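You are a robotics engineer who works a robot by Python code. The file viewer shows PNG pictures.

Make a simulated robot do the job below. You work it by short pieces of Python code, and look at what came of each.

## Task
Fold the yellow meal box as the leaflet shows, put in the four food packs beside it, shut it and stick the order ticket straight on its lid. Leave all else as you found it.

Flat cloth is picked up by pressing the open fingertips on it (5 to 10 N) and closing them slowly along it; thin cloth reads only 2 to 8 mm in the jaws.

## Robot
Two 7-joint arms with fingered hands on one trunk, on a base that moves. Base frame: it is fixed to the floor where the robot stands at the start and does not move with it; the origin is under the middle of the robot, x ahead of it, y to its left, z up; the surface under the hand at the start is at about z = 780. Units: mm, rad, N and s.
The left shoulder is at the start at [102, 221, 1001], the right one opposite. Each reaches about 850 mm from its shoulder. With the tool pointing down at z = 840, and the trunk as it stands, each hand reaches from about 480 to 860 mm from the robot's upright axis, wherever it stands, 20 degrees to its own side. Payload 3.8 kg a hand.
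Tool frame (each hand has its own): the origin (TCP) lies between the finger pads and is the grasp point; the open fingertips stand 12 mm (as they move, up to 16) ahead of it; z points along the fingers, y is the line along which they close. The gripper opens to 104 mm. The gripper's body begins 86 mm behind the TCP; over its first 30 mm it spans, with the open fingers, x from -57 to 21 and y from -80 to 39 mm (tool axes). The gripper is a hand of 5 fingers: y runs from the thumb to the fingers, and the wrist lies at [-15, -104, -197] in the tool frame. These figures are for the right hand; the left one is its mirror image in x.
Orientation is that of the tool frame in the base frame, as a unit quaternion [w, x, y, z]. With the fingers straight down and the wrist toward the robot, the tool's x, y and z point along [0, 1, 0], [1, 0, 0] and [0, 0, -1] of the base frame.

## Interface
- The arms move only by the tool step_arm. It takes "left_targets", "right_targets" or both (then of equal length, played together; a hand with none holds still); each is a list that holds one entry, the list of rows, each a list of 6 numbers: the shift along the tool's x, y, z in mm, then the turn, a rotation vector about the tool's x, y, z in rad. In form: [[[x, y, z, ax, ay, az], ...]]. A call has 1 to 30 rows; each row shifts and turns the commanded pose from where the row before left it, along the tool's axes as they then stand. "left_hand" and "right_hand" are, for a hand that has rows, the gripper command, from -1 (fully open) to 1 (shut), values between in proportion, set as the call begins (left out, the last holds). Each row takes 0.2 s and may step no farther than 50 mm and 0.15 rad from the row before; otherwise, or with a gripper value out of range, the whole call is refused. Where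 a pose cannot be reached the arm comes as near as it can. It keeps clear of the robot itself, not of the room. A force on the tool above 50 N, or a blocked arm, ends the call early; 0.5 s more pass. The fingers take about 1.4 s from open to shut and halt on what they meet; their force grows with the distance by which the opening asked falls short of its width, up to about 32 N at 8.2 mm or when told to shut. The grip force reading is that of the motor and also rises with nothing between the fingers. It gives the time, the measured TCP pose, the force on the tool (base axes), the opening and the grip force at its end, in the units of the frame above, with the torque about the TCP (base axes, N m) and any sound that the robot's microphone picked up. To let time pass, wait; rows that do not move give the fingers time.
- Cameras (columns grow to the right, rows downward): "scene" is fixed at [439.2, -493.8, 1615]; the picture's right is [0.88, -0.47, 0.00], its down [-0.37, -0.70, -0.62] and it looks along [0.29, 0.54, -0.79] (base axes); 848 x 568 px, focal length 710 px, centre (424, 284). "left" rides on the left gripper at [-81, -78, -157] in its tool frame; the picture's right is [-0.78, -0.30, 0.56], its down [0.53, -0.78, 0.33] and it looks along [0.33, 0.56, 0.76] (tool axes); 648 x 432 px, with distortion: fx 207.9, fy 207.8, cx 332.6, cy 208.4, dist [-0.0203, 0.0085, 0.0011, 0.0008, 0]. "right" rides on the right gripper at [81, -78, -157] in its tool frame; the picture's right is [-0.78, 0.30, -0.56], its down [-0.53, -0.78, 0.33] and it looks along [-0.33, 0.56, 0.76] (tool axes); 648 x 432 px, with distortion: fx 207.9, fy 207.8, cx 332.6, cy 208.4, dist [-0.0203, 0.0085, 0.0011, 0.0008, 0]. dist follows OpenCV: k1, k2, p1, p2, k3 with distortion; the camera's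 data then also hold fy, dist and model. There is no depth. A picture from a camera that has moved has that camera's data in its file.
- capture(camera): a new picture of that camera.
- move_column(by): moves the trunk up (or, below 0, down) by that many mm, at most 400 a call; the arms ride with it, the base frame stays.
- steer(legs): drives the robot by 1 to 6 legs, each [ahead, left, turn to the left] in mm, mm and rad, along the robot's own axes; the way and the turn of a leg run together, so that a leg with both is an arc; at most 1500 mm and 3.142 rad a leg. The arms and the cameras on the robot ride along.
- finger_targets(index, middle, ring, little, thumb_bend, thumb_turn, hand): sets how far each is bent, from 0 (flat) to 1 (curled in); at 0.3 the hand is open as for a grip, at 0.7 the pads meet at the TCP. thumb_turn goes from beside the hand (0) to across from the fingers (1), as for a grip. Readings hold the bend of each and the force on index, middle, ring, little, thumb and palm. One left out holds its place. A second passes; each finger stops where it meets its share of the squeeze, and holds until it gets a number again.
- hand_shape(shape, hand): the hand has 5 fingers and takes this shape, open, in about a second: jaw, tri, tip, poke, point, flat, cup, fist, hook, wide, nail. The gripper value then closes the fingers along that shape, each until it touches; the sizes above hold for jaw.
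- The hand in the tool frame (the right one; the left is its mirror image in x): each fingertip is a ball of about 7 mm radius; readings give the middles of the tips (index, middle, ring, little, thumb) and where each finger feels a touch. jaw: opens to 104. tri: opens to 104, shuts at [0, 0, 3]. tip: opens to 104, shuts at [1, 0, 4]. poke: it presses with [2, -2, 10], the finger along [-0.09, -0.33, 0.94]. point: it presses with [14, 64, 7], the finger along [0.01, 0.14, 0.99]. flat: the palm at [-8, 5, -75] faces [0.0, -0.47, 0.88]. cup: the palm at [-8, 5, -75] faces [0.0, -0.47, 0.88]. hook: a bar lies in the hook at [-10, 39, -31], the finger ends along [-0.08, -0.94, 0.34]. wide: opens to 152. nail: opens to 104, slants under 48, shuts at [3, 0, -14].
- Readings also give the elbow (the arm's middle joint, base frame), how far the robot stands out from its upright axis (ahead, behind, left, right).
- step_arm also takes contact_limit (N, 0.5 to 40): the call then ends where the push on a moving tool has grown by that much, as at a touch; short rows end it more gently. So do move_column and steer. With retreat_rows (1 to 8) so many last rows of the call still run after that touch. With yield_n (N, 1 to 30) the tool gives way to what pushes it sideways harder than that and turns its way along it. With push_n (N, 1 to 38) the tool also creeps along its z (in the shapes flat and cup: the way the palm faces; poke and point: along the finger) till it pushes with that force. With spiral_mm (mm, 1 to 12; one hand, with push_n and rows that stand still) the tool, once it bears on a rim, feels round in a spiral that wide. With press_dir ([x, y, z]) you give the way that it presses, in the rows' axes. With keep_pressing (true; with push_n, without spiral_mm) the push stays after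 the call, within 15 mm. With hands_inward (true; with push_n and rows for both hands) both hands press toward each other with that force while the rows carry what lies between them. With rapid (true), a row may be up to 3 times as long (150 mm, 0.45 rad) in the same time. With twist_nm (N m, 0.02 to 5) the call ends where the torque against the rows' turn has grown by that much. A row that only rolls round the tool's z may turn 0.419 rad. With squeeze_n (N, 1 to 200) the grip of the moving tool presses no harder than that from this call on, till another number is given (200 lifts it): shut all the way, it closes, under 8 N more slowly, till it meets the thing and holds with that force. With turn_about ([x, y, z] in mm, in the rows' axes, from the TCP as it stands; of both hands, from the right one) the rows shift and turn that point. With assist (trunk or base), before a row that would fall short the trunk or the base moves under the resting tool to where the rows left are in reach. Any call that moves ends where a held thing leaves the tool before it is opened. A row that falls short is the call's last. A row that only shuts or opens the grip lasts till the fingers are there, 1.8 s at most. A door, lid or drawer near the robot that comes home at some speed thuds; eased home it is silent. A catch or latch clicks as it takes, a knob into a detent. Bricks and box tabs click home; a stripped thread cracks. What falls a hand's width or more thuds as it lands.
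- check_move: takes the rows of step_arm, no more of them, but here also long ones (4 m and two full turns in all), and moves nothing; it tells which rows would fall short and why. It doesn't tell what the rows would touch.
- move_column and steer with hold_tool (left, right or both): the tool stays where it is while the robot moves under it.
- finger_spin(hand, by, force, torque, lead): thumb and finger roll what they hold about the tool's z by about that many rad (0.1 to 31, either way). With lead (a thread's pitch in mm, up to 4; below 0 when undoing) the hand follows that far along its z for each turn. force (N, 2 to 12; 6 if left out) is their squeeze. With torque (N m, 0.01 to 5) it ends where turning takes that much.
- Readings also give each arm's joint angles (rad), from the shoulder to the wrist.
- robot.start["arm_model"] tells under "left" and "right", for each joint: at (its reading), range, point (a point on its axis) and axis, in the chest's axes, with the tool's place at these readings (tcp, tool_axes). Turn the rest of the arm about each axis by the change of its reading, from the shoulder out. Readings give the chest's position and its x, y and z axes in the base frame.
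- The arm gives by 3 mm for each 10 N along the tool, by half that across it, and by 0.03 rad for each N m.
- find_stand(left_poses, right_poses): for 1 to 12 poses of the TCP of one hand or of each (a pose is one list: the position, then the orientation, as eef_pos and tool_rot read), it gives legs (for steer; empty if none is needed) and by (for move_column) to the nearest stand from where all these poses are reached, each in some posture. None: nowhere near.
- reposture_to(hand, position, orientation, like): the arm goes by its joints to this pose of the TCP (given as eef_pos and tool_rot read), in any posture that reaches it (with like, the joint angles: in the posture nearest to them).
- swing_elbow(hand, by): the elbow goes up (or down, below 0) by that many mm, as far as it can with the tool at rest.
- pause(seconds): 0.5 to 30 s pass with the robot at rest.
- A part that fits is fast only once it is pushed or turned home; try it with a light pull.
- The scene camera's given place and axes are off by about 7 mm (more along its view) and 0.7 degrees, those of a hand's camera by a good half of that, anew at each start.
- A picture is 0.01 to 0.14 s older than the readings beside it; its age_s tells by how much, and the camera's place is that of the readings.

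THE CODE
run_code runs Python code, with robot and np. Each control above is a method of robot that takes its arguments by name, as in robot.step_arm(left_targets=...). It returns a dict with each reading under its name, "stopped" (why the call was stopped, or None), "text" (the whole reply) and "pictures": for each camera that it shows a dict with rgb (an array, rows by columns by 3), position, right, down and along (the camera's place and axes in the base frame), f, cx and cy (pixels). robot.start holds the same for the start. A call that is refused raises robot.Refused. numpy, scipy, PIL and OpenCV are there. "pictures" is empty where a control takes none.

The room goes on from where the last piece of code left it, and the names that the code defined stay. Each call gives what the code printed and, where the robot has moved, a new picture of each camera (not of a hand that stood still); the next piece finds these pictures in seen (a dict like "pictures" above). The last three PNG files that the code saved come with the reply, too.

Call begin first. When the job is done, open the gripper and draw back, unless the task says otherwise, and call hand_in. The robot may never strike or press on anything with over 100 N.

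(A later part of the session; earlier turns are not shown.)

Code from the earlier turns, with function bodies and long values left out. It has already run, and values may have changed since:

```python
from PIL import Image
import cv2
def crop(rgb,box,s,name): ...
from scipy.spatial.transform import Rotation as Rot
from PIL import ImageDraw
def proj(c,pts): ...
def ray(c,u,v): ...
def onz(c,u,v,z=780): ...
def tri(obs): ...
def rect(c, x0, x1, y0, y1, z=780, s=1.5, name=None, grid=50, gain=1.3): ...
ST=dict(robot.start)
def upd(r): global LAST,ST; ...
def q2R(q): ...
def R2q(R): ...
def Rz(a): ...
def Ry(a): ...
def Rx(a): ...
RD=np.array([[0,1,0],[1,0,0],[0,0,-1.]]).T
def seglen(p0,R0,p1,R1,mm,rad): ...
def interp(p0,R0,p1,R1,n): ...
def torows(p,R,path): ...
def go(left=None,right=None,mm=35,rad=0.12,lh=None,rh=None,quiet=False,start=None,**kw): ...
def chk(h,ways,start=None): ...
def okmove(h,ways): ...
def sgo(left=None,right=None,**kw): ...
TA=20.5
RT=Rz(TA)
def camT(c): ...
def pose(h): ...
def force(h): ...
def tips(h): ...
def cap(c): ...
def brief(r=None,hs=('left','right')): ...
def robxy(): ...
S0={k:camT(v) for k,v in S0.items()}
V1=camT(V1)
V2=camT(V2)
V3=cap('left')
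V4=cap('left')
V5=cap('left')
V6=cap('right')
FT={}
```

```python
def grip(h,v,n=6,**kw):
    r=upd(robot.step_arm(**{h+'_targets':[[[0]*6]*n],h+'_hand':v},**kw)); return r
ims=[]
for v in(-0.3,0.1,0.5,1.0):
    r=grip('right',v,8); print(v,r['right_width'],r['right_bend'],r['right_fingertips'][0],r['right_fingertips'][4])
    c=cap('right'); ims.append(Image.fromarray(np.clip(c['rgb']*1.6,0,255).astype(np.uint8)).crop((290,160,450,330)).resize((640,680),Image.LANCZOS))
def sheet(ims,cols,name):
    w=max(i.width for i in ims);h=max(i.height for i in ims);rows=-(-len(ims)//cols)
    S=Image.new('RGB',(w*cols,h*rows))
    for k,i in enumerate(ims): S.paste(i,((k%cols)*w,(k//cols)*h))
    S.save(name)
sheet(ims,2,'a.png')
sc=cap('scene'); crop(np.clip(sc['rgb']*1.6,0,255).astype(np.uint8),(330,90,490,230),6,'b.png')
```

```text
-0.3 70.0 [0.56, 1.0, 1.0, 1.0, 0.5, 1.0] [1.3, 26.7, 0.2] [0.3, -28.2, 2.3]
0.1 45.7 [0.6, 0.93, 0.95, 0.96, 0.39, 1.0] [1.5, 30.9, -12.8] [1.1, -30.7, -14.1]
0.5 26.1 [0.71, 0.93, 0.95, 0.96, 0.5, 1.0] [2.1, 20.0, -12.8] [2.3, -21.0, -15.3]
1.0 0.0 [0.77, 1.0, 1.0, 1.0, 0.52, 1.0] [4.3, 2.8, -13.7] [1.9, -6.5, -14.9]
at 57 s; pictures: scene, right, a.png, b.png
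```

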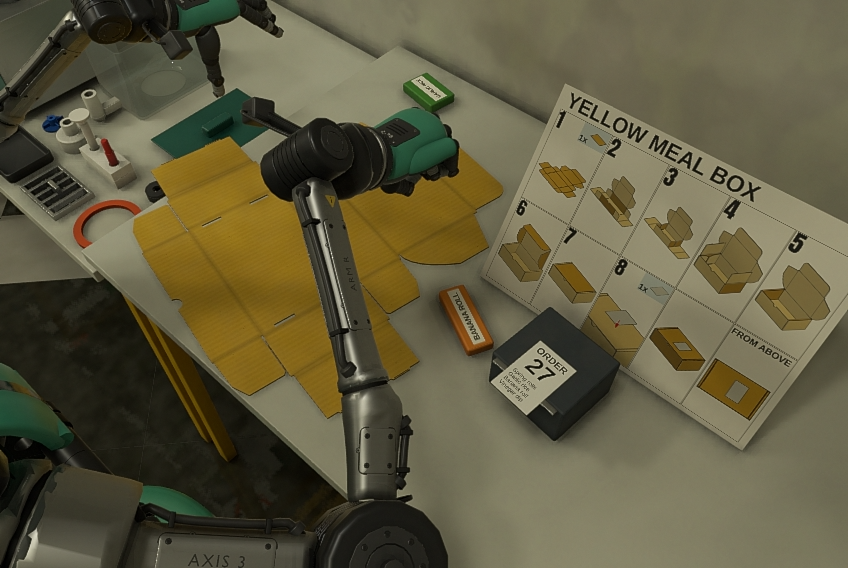

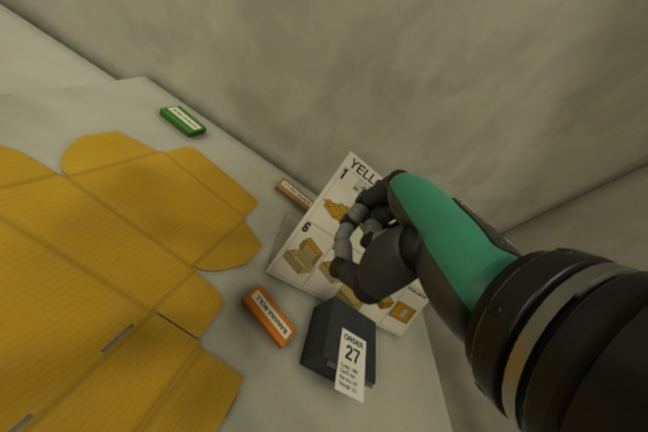

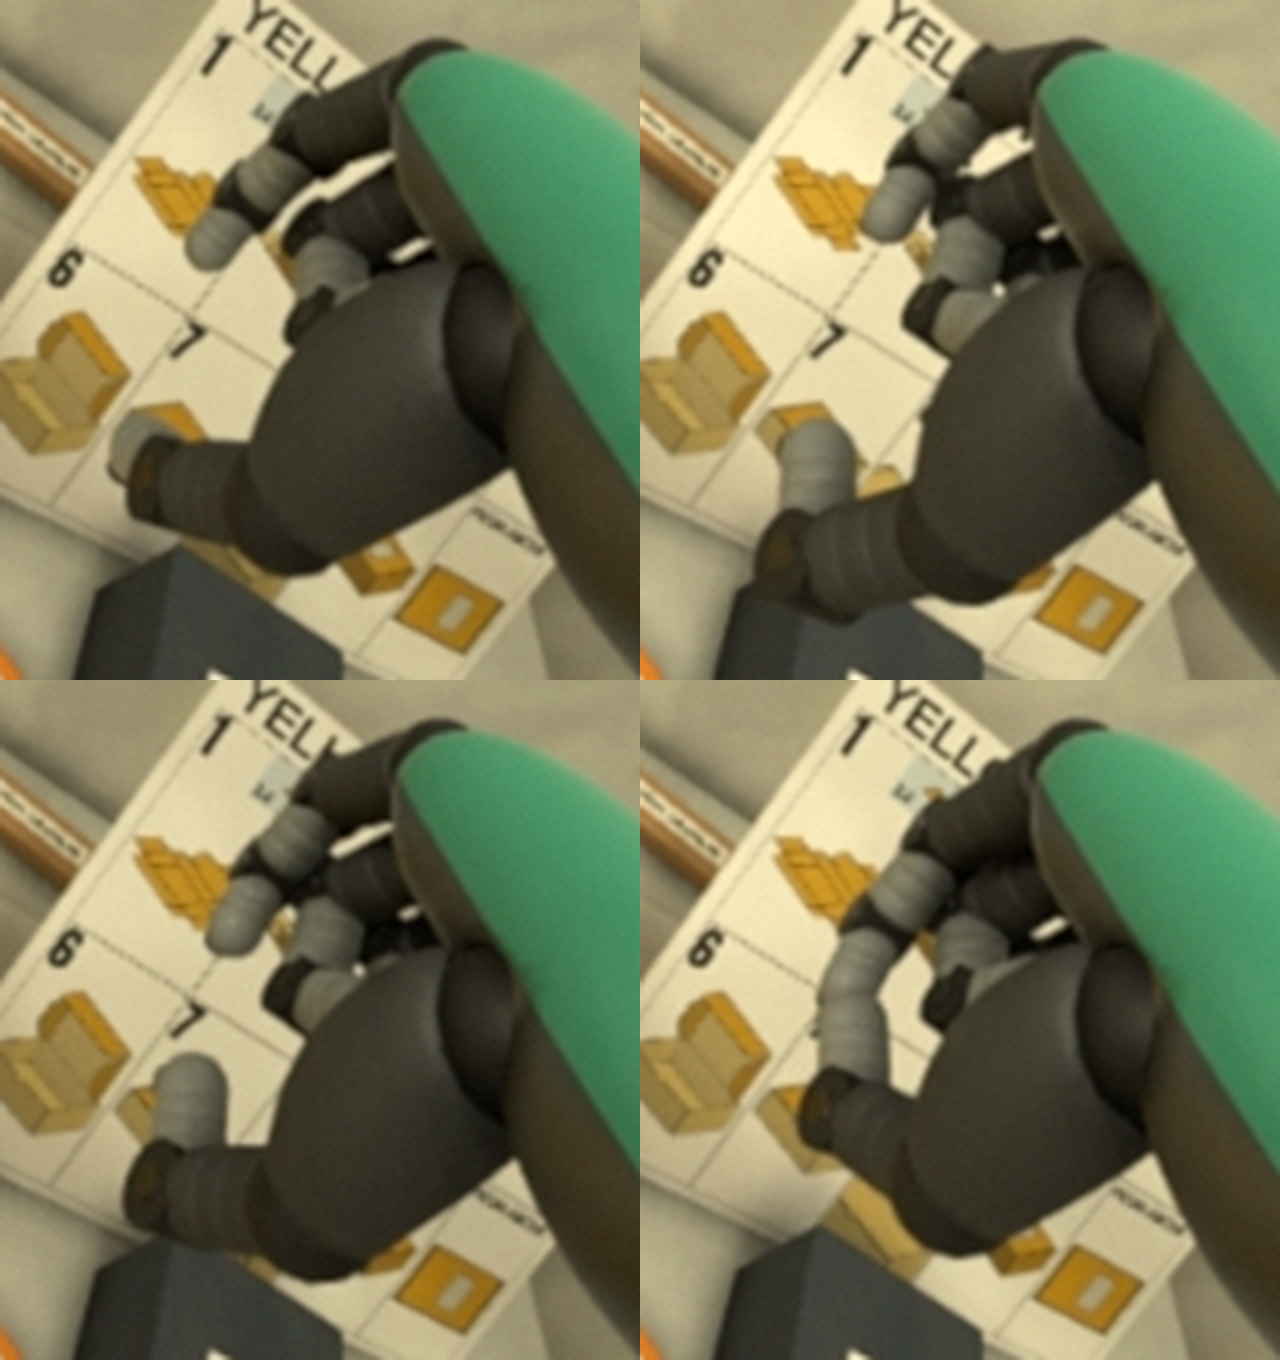

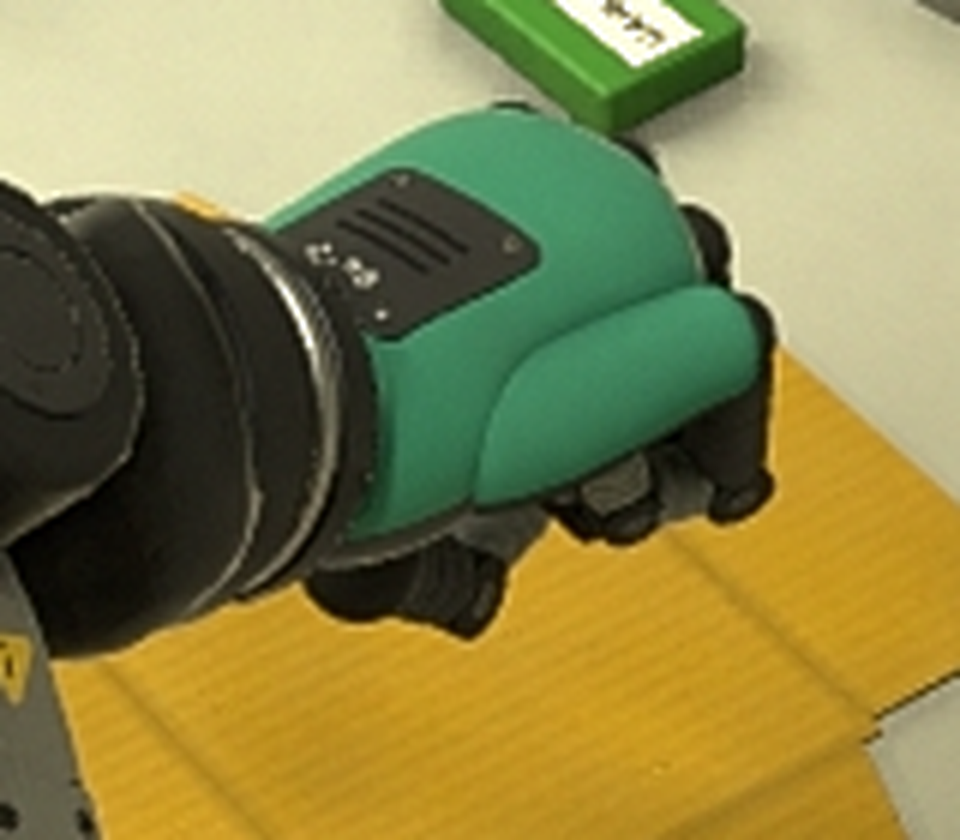

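```python
upd(robot.hand_shape(shape='jaw',hand='right'))
VW=[('scene',S0['scene']),('left',S0['left']),('right',S0['right']),('left',V1),('right',V2),('left',V3),('left',V4),('left',V5),('right',V6)]
sgo(left=([640,170,960],Rz(-10)@Ry(-5)@RD),right=([640,-150,960],Rz(10)@Ry(-5)@RD))
upd(robot.pause(seconds=0.5))
V7=cap('left');V8=cap('right');sc=cap('scene')
VW+=[('left',V7),('right',V8),('scene',sc)]
rect(V7,400,1050,-350,350,name='a.png',s=1.8)
rect(V8,400,1050,-350,350,name='b.png',s=1.8)
```

```text
t 61.7 stopped: None
  left [639.7 168.  959.8] z [ 0.09 -0.01 -1.  ] y [ 0.98 -0.17  0.09] F [ 0.4 -1.   0.2] w 103.7 ff [0.1, 0.0, 0.0, 0.0, 0.0, 0.1]
  right [ 642.3 -149.3  962.1] z [ 0.09  0.02 -1.  ] y [0.98 0.17 0.09] F [-0.3 -0.2 -0.1] w 98.4 ff [0.1, 0.0, 0.0, 0.0, 0.0, 0.0]
  ! right off by 3.2 mm 0.2 deg
at 62 s; pictures: scene, right, left, a.png, b.png
```

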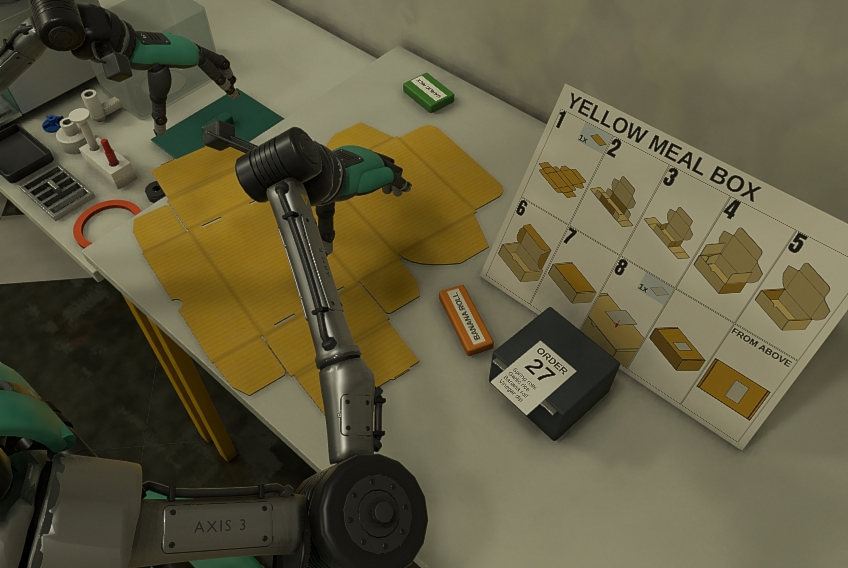

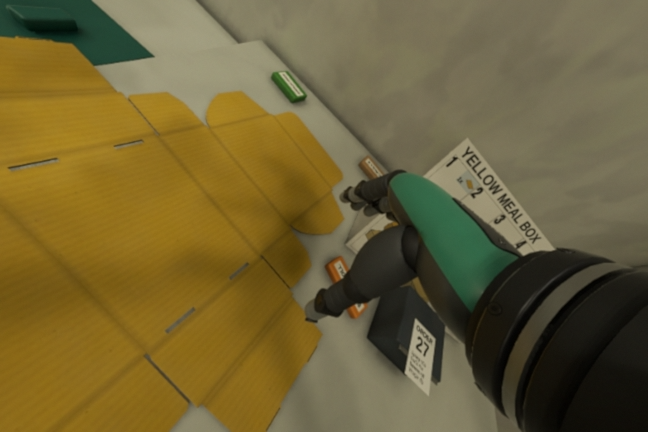

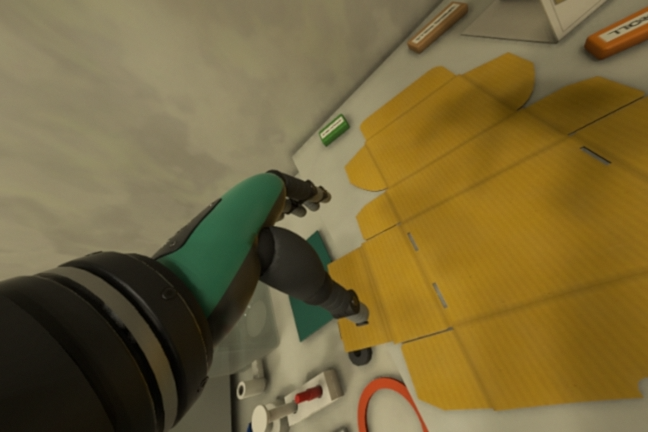

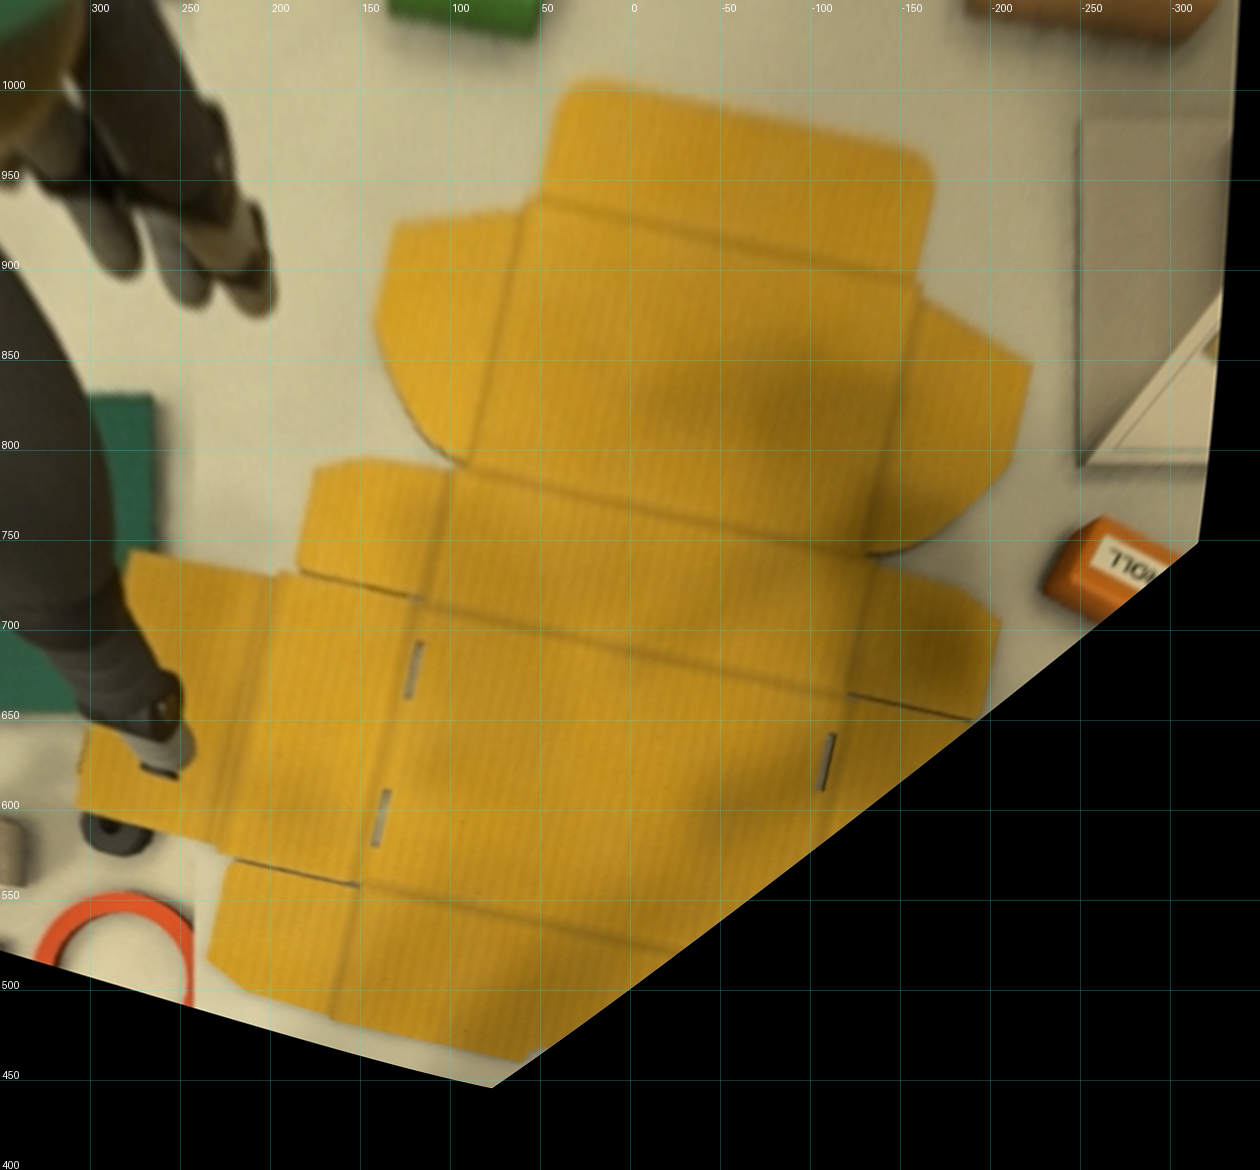

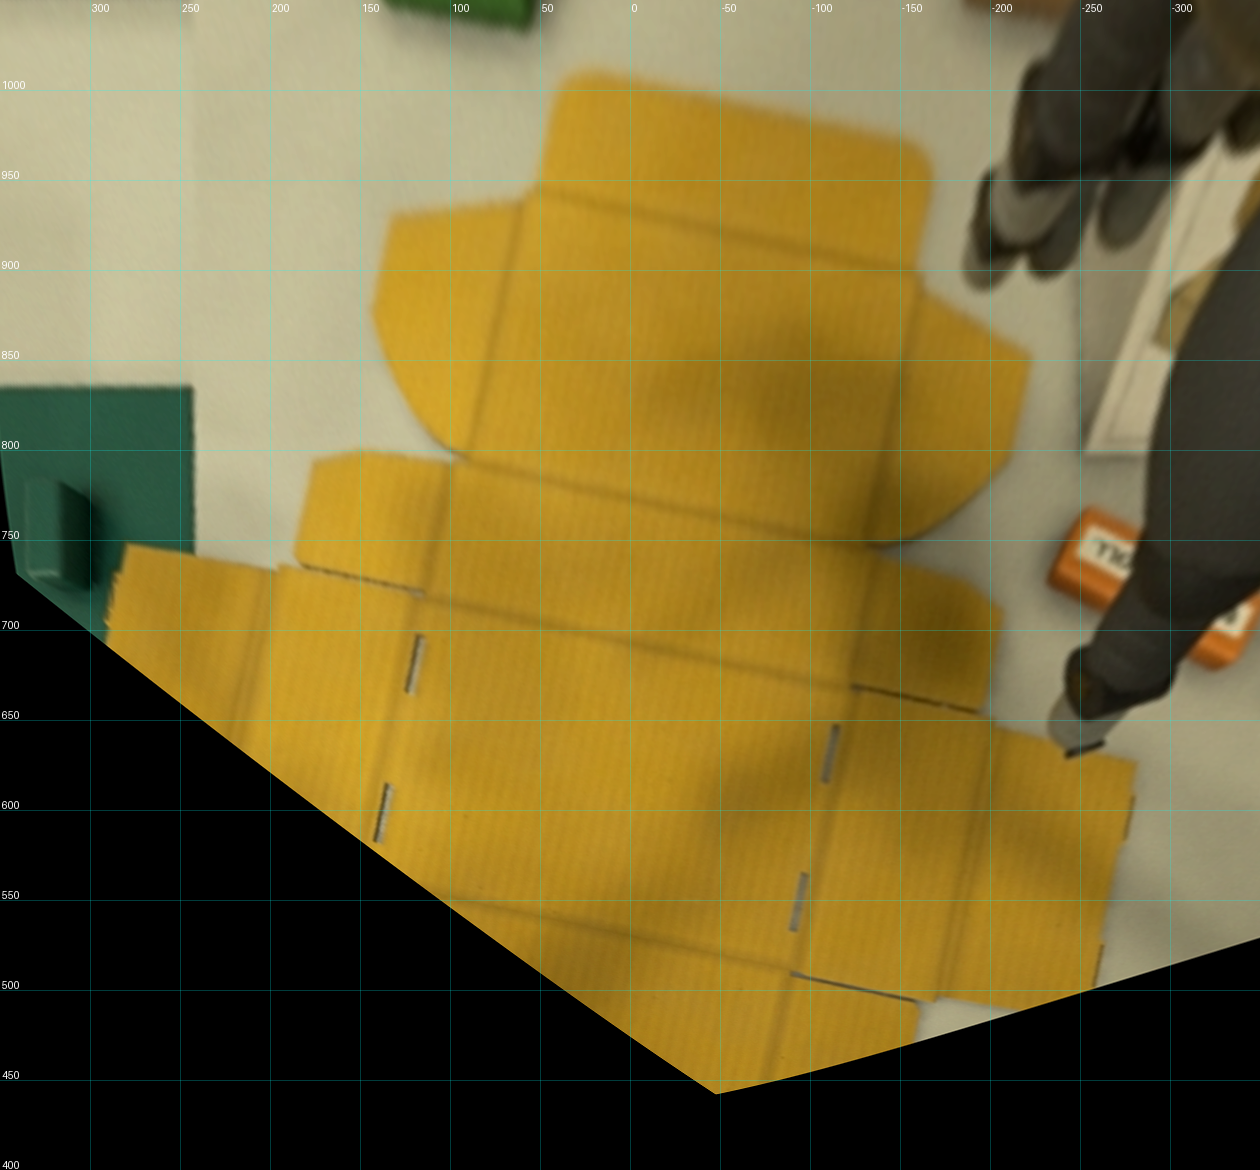

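```python
from scipy.optimize import least_squares
def rectarr(c,x0,x1,y0,y1,z,s):
    return np.array(rect(c,x0,x1,y0,y1,z=z,s=s,grid=0,gain=1.0)).astype(np.float32)
def feat(a):
    y=(a[...,0]-a[...,2])/(a.sum(-1)+20); return cv2.GaussianBlur(y,(0,0),1.5)
# features in V8/V7 rectified (a,b)
F0=[(1005,35),(965,-160),(942,55),(897,-160),(930,131),(853,-222),(795,97),(744,-133),(792,175),(711,-205),(734,190),(650,-198),(746,279),(626,-281),(680,119),(598,138),(631,-111),(549,-93),(575,225),(493,-165),(518,234),(599,307),(458,47),(440,-140),(478,-250)]
scs=[S0['scene'],sc]
ref=S0['scene']
VW2=VW+[]
obs=[]
H=20;S=2
def patch(c,p,h): return feat(rectarr(c,p[0]-h,p[0]+h,p[1]-h,p[1]+h,781,S))
for fi,p in enumerate(F0):
    pr=np.array(p,float)+np.array([2,17.])
    T=patch(ref,pr,H)
    uv=proj(ref,[pr[0],pr[1],781]); got=[]
    for vi,(nm,c) in enumerate(VW2):
        if nm=='scene': continue
        q=proj(c,[p[0],p[1],781])
        if not(8<q[0]<640 and 8<q[1]<424): continue
        I=patch(c,p,H+14); m=cv2.matchTemplate(I,T,cv2.TM_CCOEFF_NORMED); _,mx,_,(j,i)=cv2.minMaxLoc(m)
        if mx<0.88 or i in(0,m.shape[0]-1) or j in(0,m.shape[1]-1): continue
        di=(m[i-1,j]-m[i+1,j])/(2*(m[i-1,j]-2*m[i,j]+m[i+1,j])); dj=(m[i,j-1]-m[i,j+1])/(2*(m[i,j-1]-2*m[i,j]+m[i,j+1]))
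        w=np.array([p[0]+14-(i+di)/S,p[1]+14-(j+dj)/S,781]); got.append((fi,vi,proj(c,w)))
    if len(got)>=2: obs+=got+[(fi,0,uv)]
print(len(obs),sorted(set(o[0] for o in obs)),np.bincount([o[1] for o in obs]))
def applycal(c,x):
    c=dict(c); B=np.stack([c['right'],c['down'],c['along']],1)
    c['position']=c['position']+B@x[:3]; B=B@Rot.from_rotvec(x[3:6]).as_matrix()
    c['right'],c['down'],c['along']=B.T; return c
fis=sorted(set(o[0] for o in obs)); idx={f:i for i,f in enumerate(fis)}; ci={'left':0,'right':1,'scene':2}
def res(x):
    cal=x[:18].reshape(3,6); z=x[18]; P=x[19:].reshape(-1,2); out=[]
    cs=[applycal(c,cal[ci[n]]) for n,c in VW2]
    for fi,vi,uv in obs: out+=list((proj(cs[vi],[*P[idx[fi]],z])-uv)/0.4)
    for k,sg in enumerate([(2.5,0.004),(2.5,0.004),(6,0.009)]): out+=list(cal[k,:3]/sg[0])+list(cal[k,3:]/sg[1])
    out.append((z-781.5)/3); return np.array(out)
x0=np.r_[np.zeros(18),781,np.array([F0[f] for f in fis],float).ravel()]
sol=least_squares(res,x0,loss='soft_l1'); r=res(sol.x)[:2*len(obs)]*0.4
print('rms',np.sqrt(np.mean(r**2)),np.median(abs(r)),'z',sol.x[18]); print(np.round(sol.x[:18].reshape(3,6),4))
```

```text
141 [0, 1, 2, 3, 4, 5, 6, 7, 8, 9, 10, 11, 12, 13, 14, 15, 16, 18, 21] [19 17  8 11 12 12  6 11 12 16 17]
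rms 0.47057321567921506 0.21908290158404498 z 779.782182021837
[[-3.2170e-01  1.1148e+00 -2.0303e+00 -6.1000e-03  2.4000e-03 -2.6000e-03]
 [-6.4395e+00 -1.9050e+00 -6.5144e+00 -1.0600e-02  3.6000e-03 -4.8000e-03]
 [ 4.6022e+00 -3.0307e+00  1.5812e+00 -1.1300e-02  1.8000e-03 -2.7000e-03]]
at 62 s; pictures: none, as the robot has not moved
```

```python
CAL={n:sol.x[:18].reshape(3,6)[i] for n,i in ci.items()}
def rawcap(c): return camT(robot.capture(camera=c)['pictures'][c])
def cap(c): return applycal(rawcap(c),CAL[c])
def zoom(c,center,half,s,marks=(),lines=(),gain=1.5):
    u,v=center; box=(int(u-half[0]),int(v-half[1]),int(u+half[0]),int(v+half[1]))
    im=Image.fromarray(np.clip(c['rgb']*float(gain),0,255).astype(np.uint8)).crop(box); im=im.resize((int(im.width*s),int(im.height*s)),Image.BICUBIC)
    d=ImageDraw.Draw(im)
    f=lambda q:((q[0]+.5-box[0])*s,(q[1]+.5-box[1])*s)
    for p,rad,col,*cc in marks:
        c2=cc[0] if cc else c
        q=proj(c2,p)
        if np.isnan(q).any(): continue
        x,y=f(q); rr=rad*c['f']/((p-c2['position'])@c2['along'])*s; d.ellipse([x-rr,y-rr,x+rr,y+rr],outline=col)
    for pts,col in lines:
        q=proj(c,pts)
        for a,b in zip(q[:-1],q[1:]):
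            if not(np.isnan(a).any() or np.isnan(b).any()) and max(abs(a).max(),abs(b).max())<3000: d.line([f(a),f(b)],fill=col)
    return im
ims=[]
for n,h in(('left','left'),('right','right'),('scene','left'),('scene','right')):
    raw=rawcap(n); c=applycal(raw,CAL[n]); T=tips(h)
    ims.append(zoom(c,proj(c,(T[0]+T[4])/2),(80,80),4,[(p,7,'red') for p in T]+[(p,7,'cyan',raw) for p in T]))
sheet(ims,2,'a.png')
```

```text
at 62 s; pictures: a.png
```

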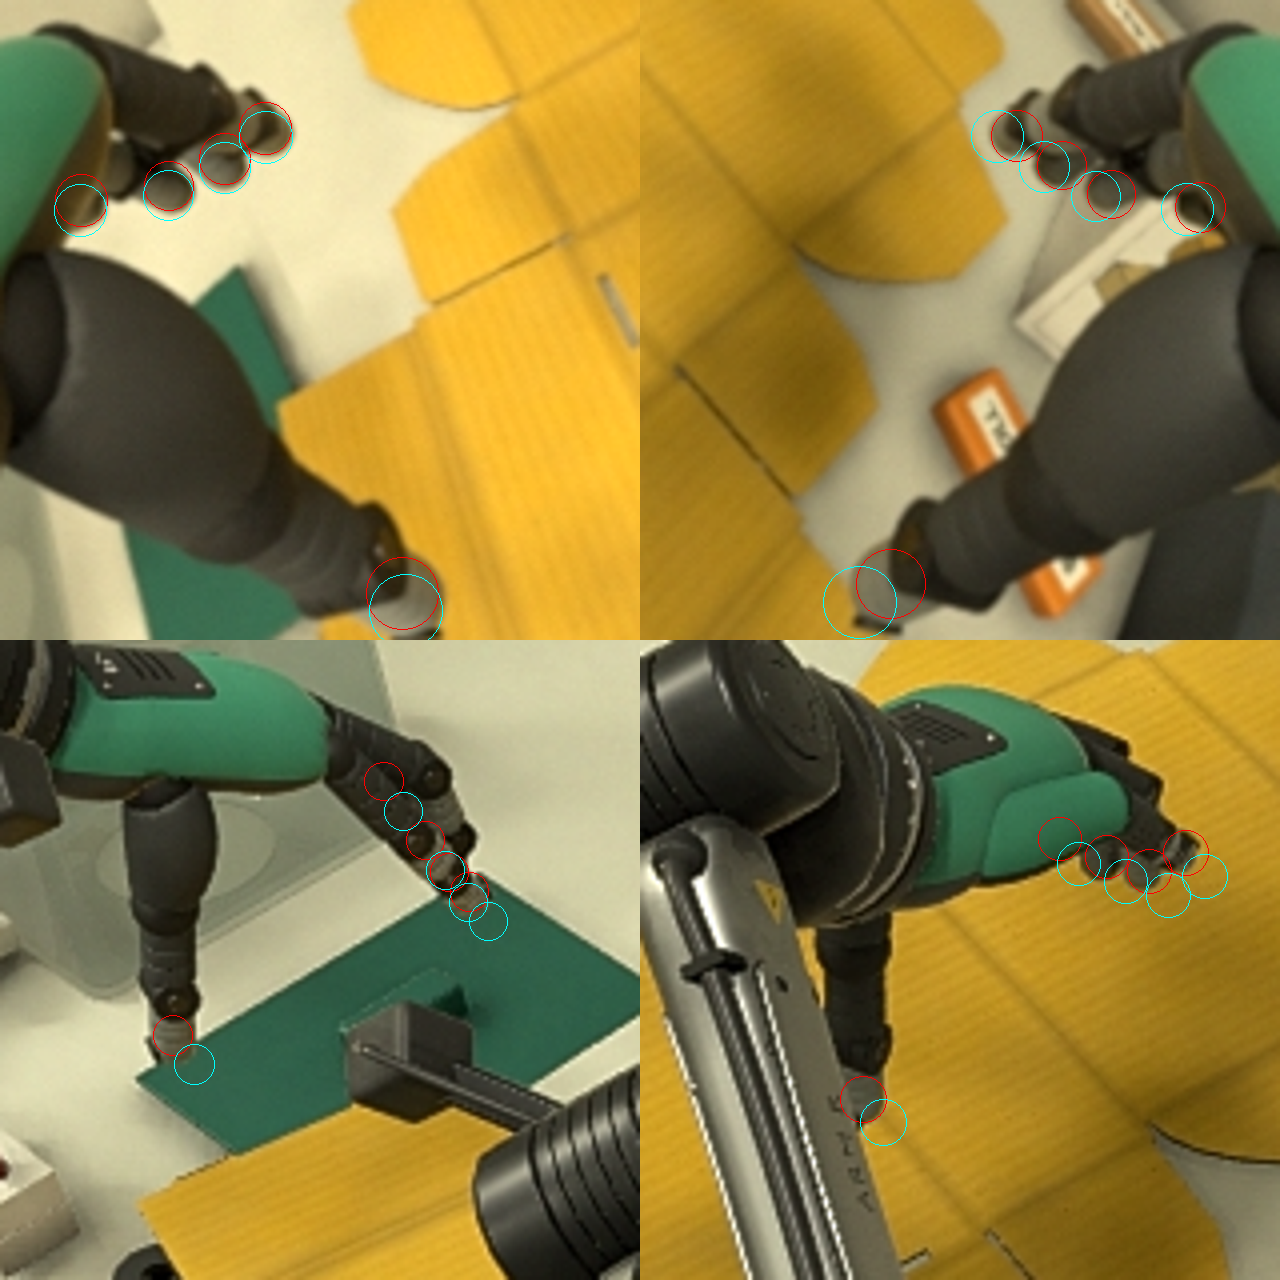

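```python
def inframe(c,o,ang):
    c=dict(c); R=Rz(ang)
    c['position']=R.T@(c['position']-np.array([o[0],o[1],0]))
    for k in('right','down','along'): c[k]=R.T@c[k]
    return c
VC=[applycal(c,CAL[n]) for n,c in VW]
o=(612,14);ang=-12.0
rect(inframe(VC[10],o,ang),-170,410,-310,310,z=781,s=2.2,name='a.png',grid=20)
rect(inframe(VC[0],o,ang),-170,410,-310,310,z=781,s=2.2,name='b.png',grid=20)
```

```text
at 62 s; pictures: a.png, b.png
```

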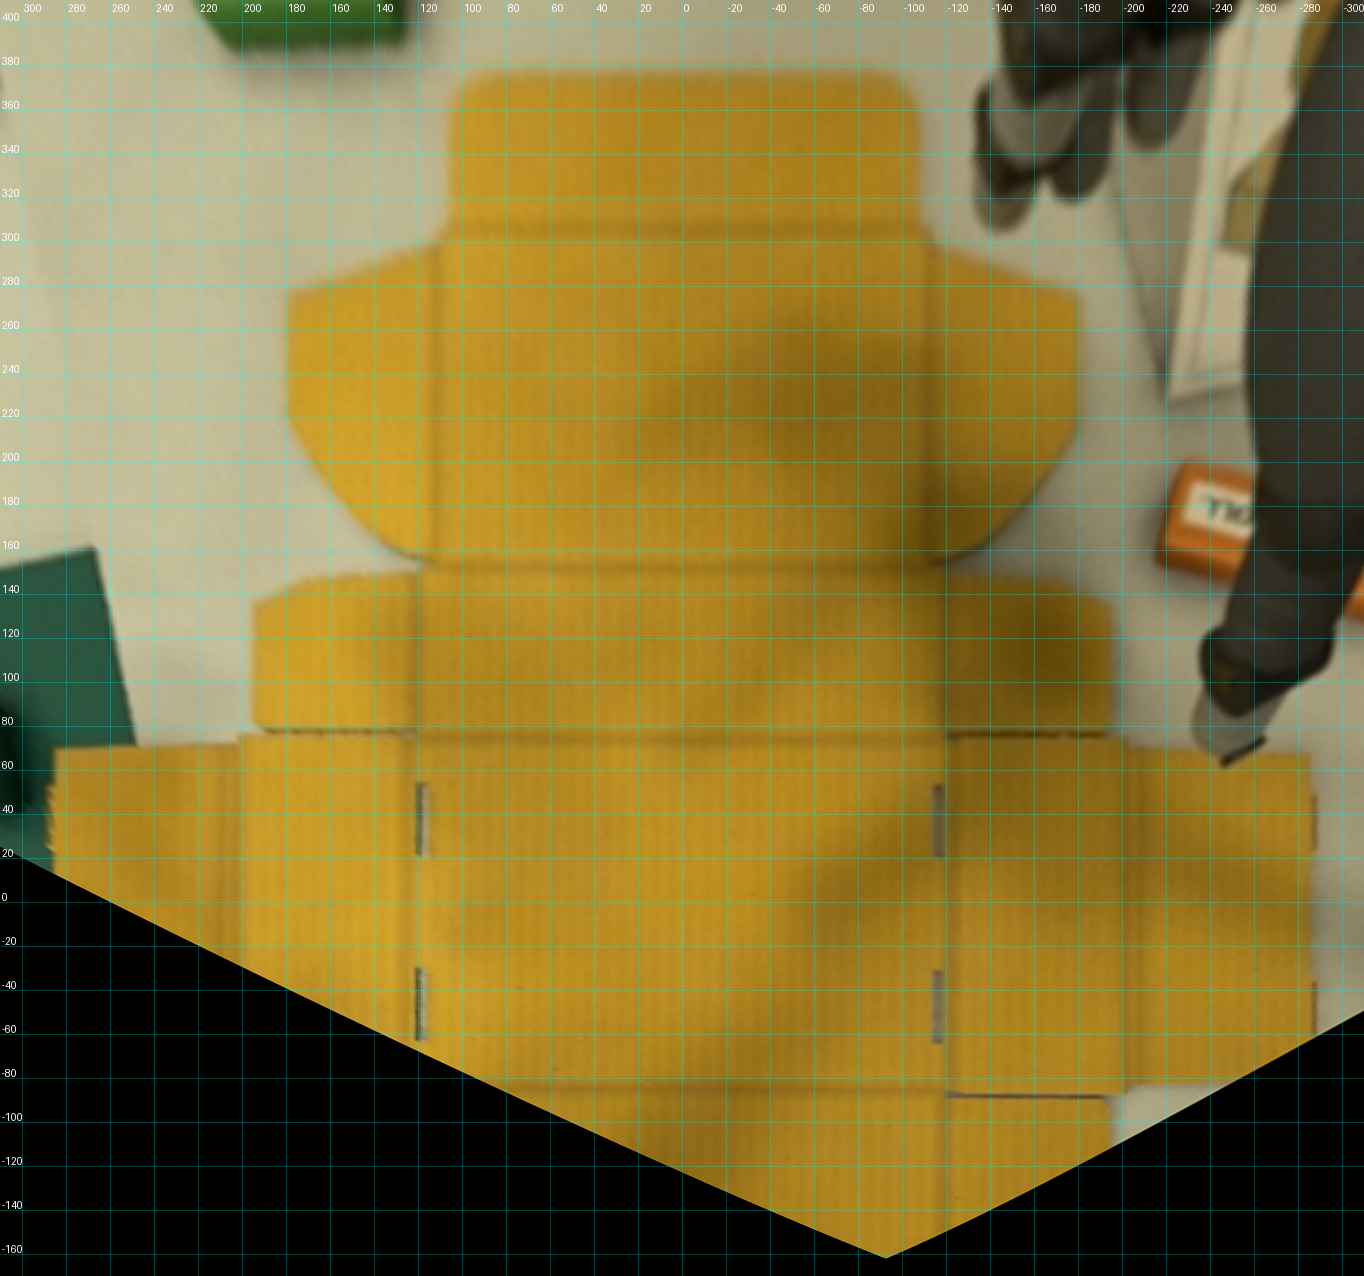

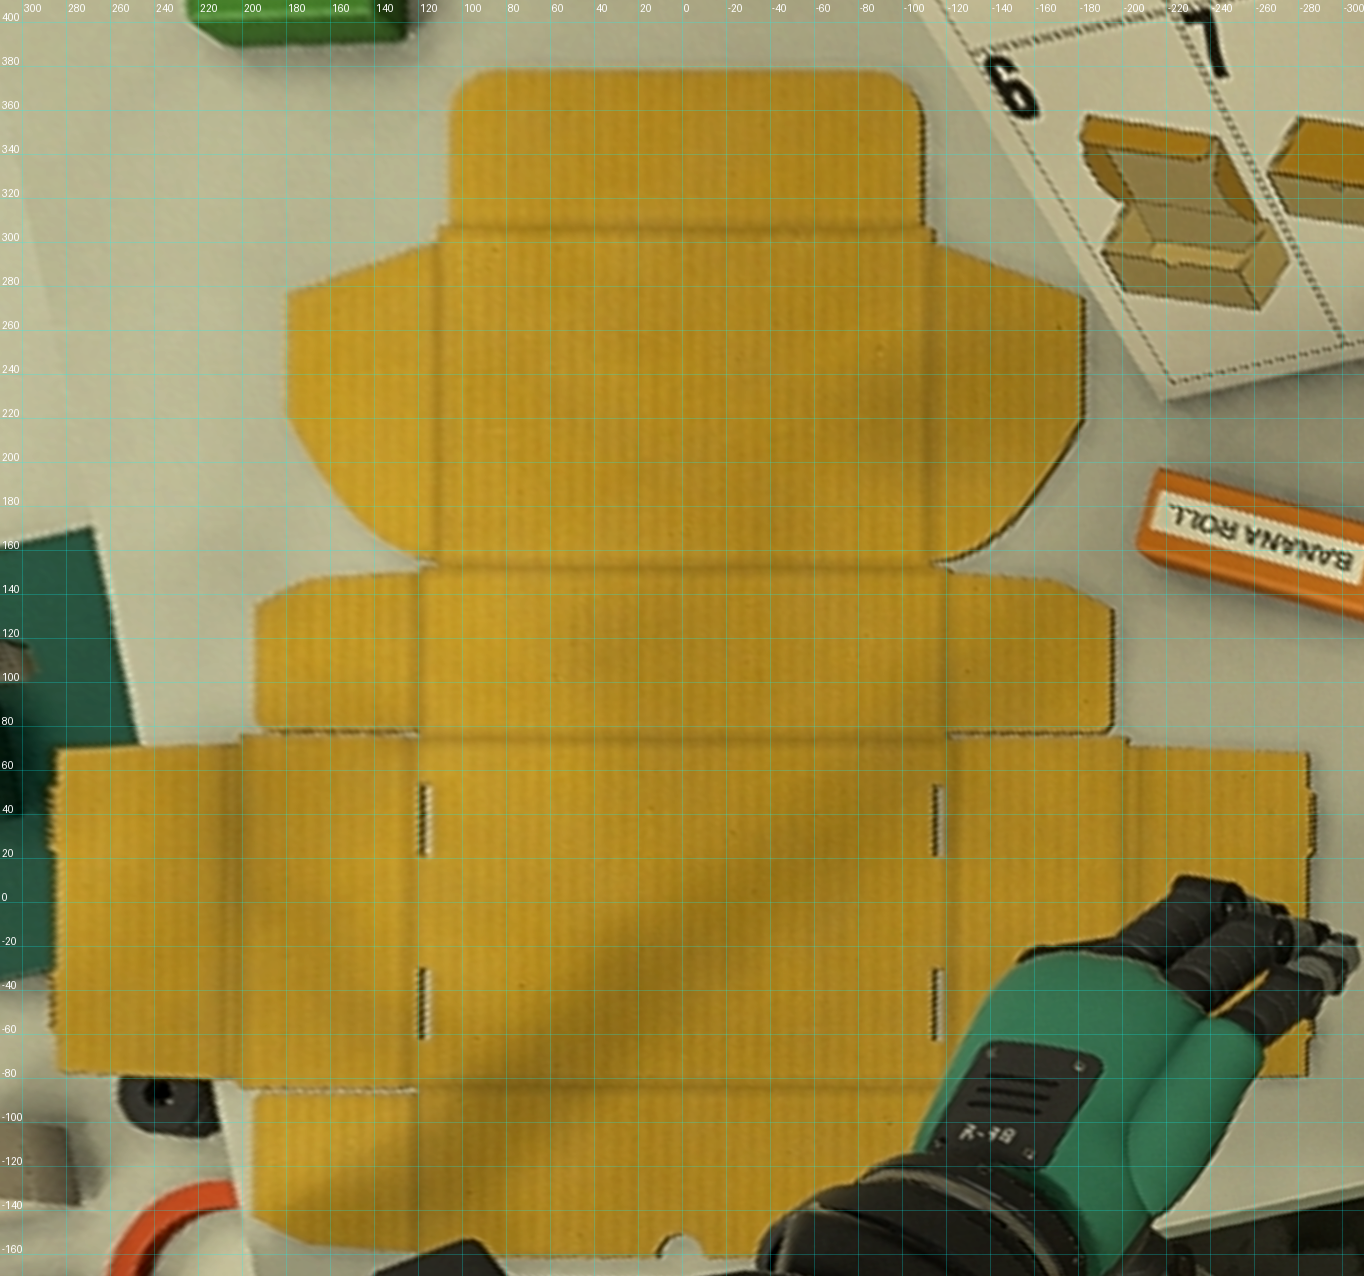

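```python
ZT=779.0; TH=2.0
BOX=dict(a=612-5*np.cos(np.radians(12)),b=14+5*np.sin(np.radians(12)),yaw=-12.0,z=ZT+1,
 front=0,back=0,lid=0,tuck=0,dL=0,dR=0,eFL=0,eFR=0,eBL=0,eBR=0,sL=0,sR=0,tL=0,tR=0,iL=0,iR=0)
def T4(R=np.eye(3),t=(0,0,0)):
    M=np.eye(4);M[:3,:3]=R;M[:3,3]=t;return M
def hinge(p,axis,deg):
    R=Rot.from_rotvec(np.array(axis,float)*np.radians(deg)).as_matrix(); p=np.array(p,float); return T4(R,p-R@p)
def panels(B=None):
    B=B or BOX; W=T4(Rz(B['yaw']),(B['a'],B['b'],B['z'])); o={}
    o['base']=(W,[(-79,-124),(79,-124),(79,124),(-79,124)])
    Fm=W@hinge((-79,0,0),(0,1,0),B['front']); o['front']=(Fm,[(-79,-120),(-79,120),(-157,120),(-157,10),(-147,0),(-157,-10),(-157,-120)])
    Bk=W@hinge((79,0,0),(0,-1,0),B['back']); o['back']=(Bk,[(79,-120),(157,-120),(157,120),(79,120)])
    L=Bk@hinge((157,0,0),(0,-1,0),B['lid']); o['lid']=(L,[(157,-112),(311,-112),(311,112),(157,112)])
    Tk=L@hinge((311,0,0),(0,-1,0),B['tuck']); o['tuck']=(Tk,[(311,-107),(365,-107),(378,-102),(383,-89),(383,89),(378,102),(365,107),(311,107)])
    for s,n in((1,'L'),(-1,'R')):
        m=lambda P:[(u,s*v) for u,v in P]
        o['d'+n]=(L@hinge((0,s*112,0),(s,0,0),B['d'+n]),m([(158,112),(163,128),(176,145),(200,165),(225,181),(281,181),(304,112)]))
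        o['eB'+n]=(Bk@hinge((0,s*120,0),(s,0,0),B['eB'+n]),m([(82,120),(82,191),(86,195),(140,195),(152,170),(155,120)]))
        o['eF'+n]=(Fm@hinge((0,s*120,0),(s,0,0),B['eF'+n]),m([(-82,120),(-82,191),(-86,195),(-140,195),(-152,170),(-155,120)]))
        Sd=W@hinge((0,s*124,0),(s,0,0),B['s'+n]); o['s'+n]=(Sd,m([(-80.5,124),(80.5,124),(80.5,202),(-80.5,202)]))
        Tp=Sd@hinge((0,s*202,0),(s,0,0),B['t'+n]); o['t'+n]=(Tp,m([(-76,202),(76,202),(76,209),(-76,209)]))
        In=Tp@hinge((0,s*209,0),(s,0,0),B['i'+n]); o['i'+n]=(In,m([(-76,209),(76,209),(74,285),(56,285),(55,288),(28,288),(27,285),(-27,285),(-28,288),(-55,288),(-56,285),(-74,285)]))
        o['slotF'+n]=(W,m([(-58,114.5),(-26,114.5),(-26,119.5),(-58,119.5)])); o['slotB'+n]=(W,m([(58,114.5),(26,114.5),(26,119.5),(58,119.5)]))
    return o
def ppt(name,u,v,w=0,B=None): return (panels(B)[name][0]@np.array([u,v,w,1.]))[:3]
def bp(u,v,z=0,B=None):
    B=B or BOX; return Rz(B['yaw'])@np.array([u,v,0.])+np.array([B['a'],B['b'],ZT+z])
def boxlines(B=None,col=(0,255,255),only=None):
    out=[]
    for n,(M,P) in panels(B).items():
        if only and n not in only: continue
        P=np.array(P+[P[0]],float); Q=np.concatenate([np.linspace(a,b,6)[:-1] for a,b in zip(P[:-1],P[1:])]+[P[-1:]])
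        out.append(((M@np.c_[Q,np.zeros(len(Q)),np.ones(len(Q))].T).T[:,:3],col))
    return out
def show(c,name,B=None,s=2,box=None,marks=(),only=None,gain=1.4):
    H,W=c['rgb'].shape[:2]; box=box or (0,0,W,H)
    im=zoom(c,((box[0]+box[2])/2,(box[1]+box[3])/2),((box[2]-box[0])/2,(box[3]-box[1])/2),s,marks,boxlines(B,only=only) if B is not False else (),gain=gain)
    if name: im.save(name)
    return im
show(VC[11],'a.png',box=(100,60,560,440),s=2.5)
sc0=VC[0]
print('mat corner',tri([(sc0,284,119),(VC[10],153,56),(VC[9],321,231)]))
print('mat corner2',tri([(sc0,237,88),(VC[5],397,309)]))
print('leaflet TL',tri([(sc0,565,84),(VC[10],468,138),(VC[6],441,95),(VC[8],351,151)]))
print('leaflet BL',tri([(sc0,481,277),(VC[6],628,216),(VC[8],265,273)]))
print('red pin top',tri([(sc0,104,141),(VC[9],299,397),(VC[1],293,411)]))
print('printer top back-left',tri([(sc0,550,307),(VC[4],298,147),(VC[3],481,140)]))
print('ticket corners',tri([(sc0,539,341),(VC[2],333,132),(VC[3],512,127)]),tri([(sc0,492,382),(VC[2],329,163),(VC[3],575,114)]))
```

```text
mat corner (array([858.42176233, 280.8094872 , 738.25501907]), [4.083376875793203, 2.2214175962573917, 6.016303283689262])
mat corner2 (array([781.15798532, 268.09792713, 871.24459951]), [9.253178557656817, 9.253178557656916])
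leaflet TL (array([ 937.482095  , -247.5842274 , 1043.26467136]), [0.688735002359401, 1.8305969725323317, 2.23136828575109, 0.9666193921746115])
leaflet BL (array([ 787.12510735, -250.704556  ,  780.37827818]), [1.4774938606400585, 1.1882384610063494, 0.9496182328239684])
red pin top (array([573.71855885, 395.21838415, 807.41238101]), [0.3446804809794109, 1.6692937067659699, 1.8749408368266247])
printer top back-left (array([ 760.4839716 , -381.52312591,  853.98669744]), [1.7008055097720423, 0.6866582393587954, 1.2918975712357337])
ticket corners (array([ 707.33353809, -402.4363436 ,  853.09178992]), [2.362026471241858, 0.7888090030558328, 1.728905624080495]) (array([ 620.97454287, -394.54104976,  852.12052502]), [2.702896854831128, 1.8836224634707959, 0.9600756918637793])
at 62 s; pictures: a.png
```

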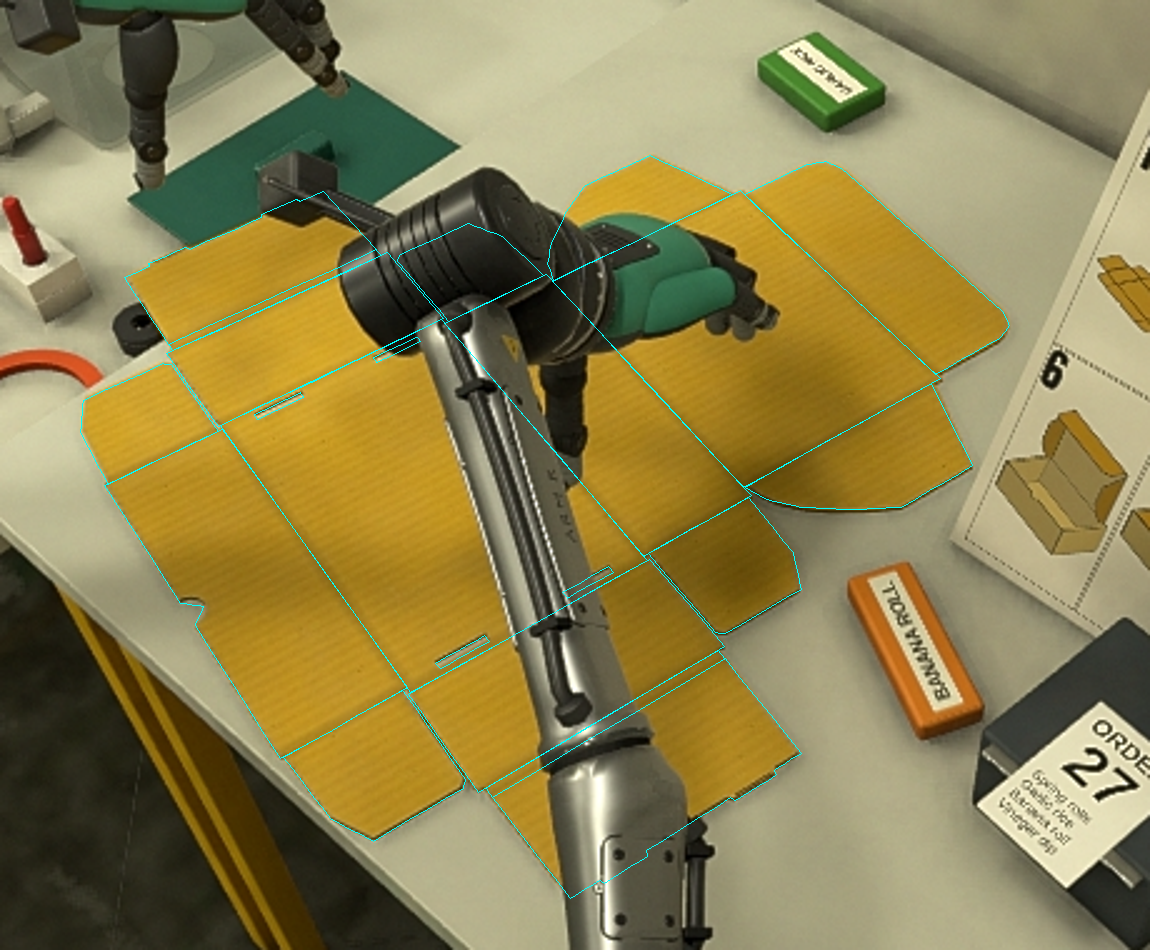

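```python
AM=robot.start['arm_model']
def fk(h,q,chest=None):
    m=AM[h]; M=np.eye(4); pts=[]
    for i in range(7):
        pts.append((M@np.r_[m['point'][i],1])[:3])
        M=M@hinge(m['point'][i],np.array(m['axis'][i])/np.linalg.norm(m['axis'][i]),np.degrees(q[i]-m['at'][i]))
    Tt=M@T4(np.array(m['tool_axes']).T,m['tcp'])
    C=chest if chest is not None else chestT()
    return C@Tt,np.array([(C@np.r_[p,1])[:3] for p in pts])
def chestT(): return T4(RT.T@np.array(ST['chest axes']).T,RT.T@np.array(ST['chest position']))
for h in('left','right'):
    T_,pts=fk(h,ST[h+'_joint angles']); print(np.round(T_[:3,3]-pose(h)[0],1),np.round(pts),RT.T@np.array(ST[h+'_elbow']))
TIPS={'jaw':[[6,59,3],[-11,59,4],[-28,60,0],[-43,57,-19],[0,-60,2]],'shut':[[6,7,4],[-11,7,4],[-27,8,0],[-42,10,-12],[0,-8,3]],
 'flat':[[14,100,-20],[-11,104,-18],[-34,97,-23],[-54,76,-33],[42,55,-45]],'point':[[14,64,0],[-9,-8,-51],[-25,-10,-58],[-36,-10,-59],[18,33,-27]],
 'poke':[[2,0,3],[-9,-4,-41],[-25,-8,-50],[-39,-9,-57],[12,2,-39]]}
MCP=np.array([[9,33,-66],[-9,35,-64],[-27,33,-66],[-44,27,-70.]]); THB=np.array([12,-30,-100.])
def handsph(h,tp):
    """spheres (x,y,z,r) in tool frame; tp: right-hand tips or name"""
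    tp=np.array(TIPS[tp] if isinstance(tp,str) else tp,float); S=[]
    def cap_(a,b,r0,r1,n):
        for t in np.linspace(0,1,n): S.append([*(np.array(a)*(1-t)+np.array(b)*t),r0*(1-t)+r1*t])
    W=np.array([-15,-104,-197.]); ax=np.array([0,.6,.8])
    cap_(W,W+ax*75,42,38,4)
    for x in(-38,-15,8): cap_([x*.7-4,-40,-118],[x,24,-72],18,13,5)
    for i in range(4):
        a,b=MCP[i],tp[i]; d=np.linalg.norm(b-a); L=78 if i<3 else 66
        n=np.array([0,(b-a)[2],-(b-a)[1]]); n/=np.linalg.norm(n)
        hgt=0.5*np.sqrt(max(L*L-d*d,0)); k=(a+b)/2+n*hgt
        cap_(a,k,9,8,5); cap_(k,b,8,7,5)
    b=tp[4]; k=THB+(b-THB)*.45+np.array([0,-1,0])*0.45*np.sqrt(max(110**2-np.sum((b-THB)**2),0))
    cap_(THB,k,16,13,4); cap_(k,b,11,7.5,6)
    S.append([86,-86,-168,24]); cap_([70,-95,-180],[10,-100,-185],12,12,3)
    S=np.array(S)
    if h=='left': S[:,0]*=-1
    return S
def curtips(h):
    t=np.array(ST[h+'_fingertips'],float)
    if h=='left': t[:,0]*=-1
    return t
def worldsph(h,p=None,R=None,tp=None):
    if p is None: p,R=pose(h)
    S=handsph(h,curtips(h) if tp is None else tp); return np.c_[S[:,:3]@R.T+p,S[:,3]]
sc=cap('scene')
mk=[(s[:3],s[3],'red') for h in('left','right') for s in worldsph(h)]
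show(sc,'a.png',B=False,box=(0,0,440,290),s=3,marks=mk)
```

```text
[-0.8  0.1  0.1] [[ 146.   88. 1174.]
 [ 146.  157. 1174.]
 [ 175.  212. 1113.]
 [ 272.  336.  978.]
 [ 366.  303. 1022.]
 [ 522.  204. 1147.]
 [ 558.  197. 1106.]] [273.62042343 333.49565797 977.        ]
[-2.1  1.1  1.8] [[ 147. -216. 1174.]
 [ 147. -285. 1174.]
 [ 202. -338. 1132.]
 [ 354. -444. 1040.]
 [ 426. -367. 1068.]
 [ 524. -185. 1150.]
 [ 560. -178. 1110.]] [ 353.21783306 -441.88297366 1042.9       ]
at 62 s; pictures: a.png
```

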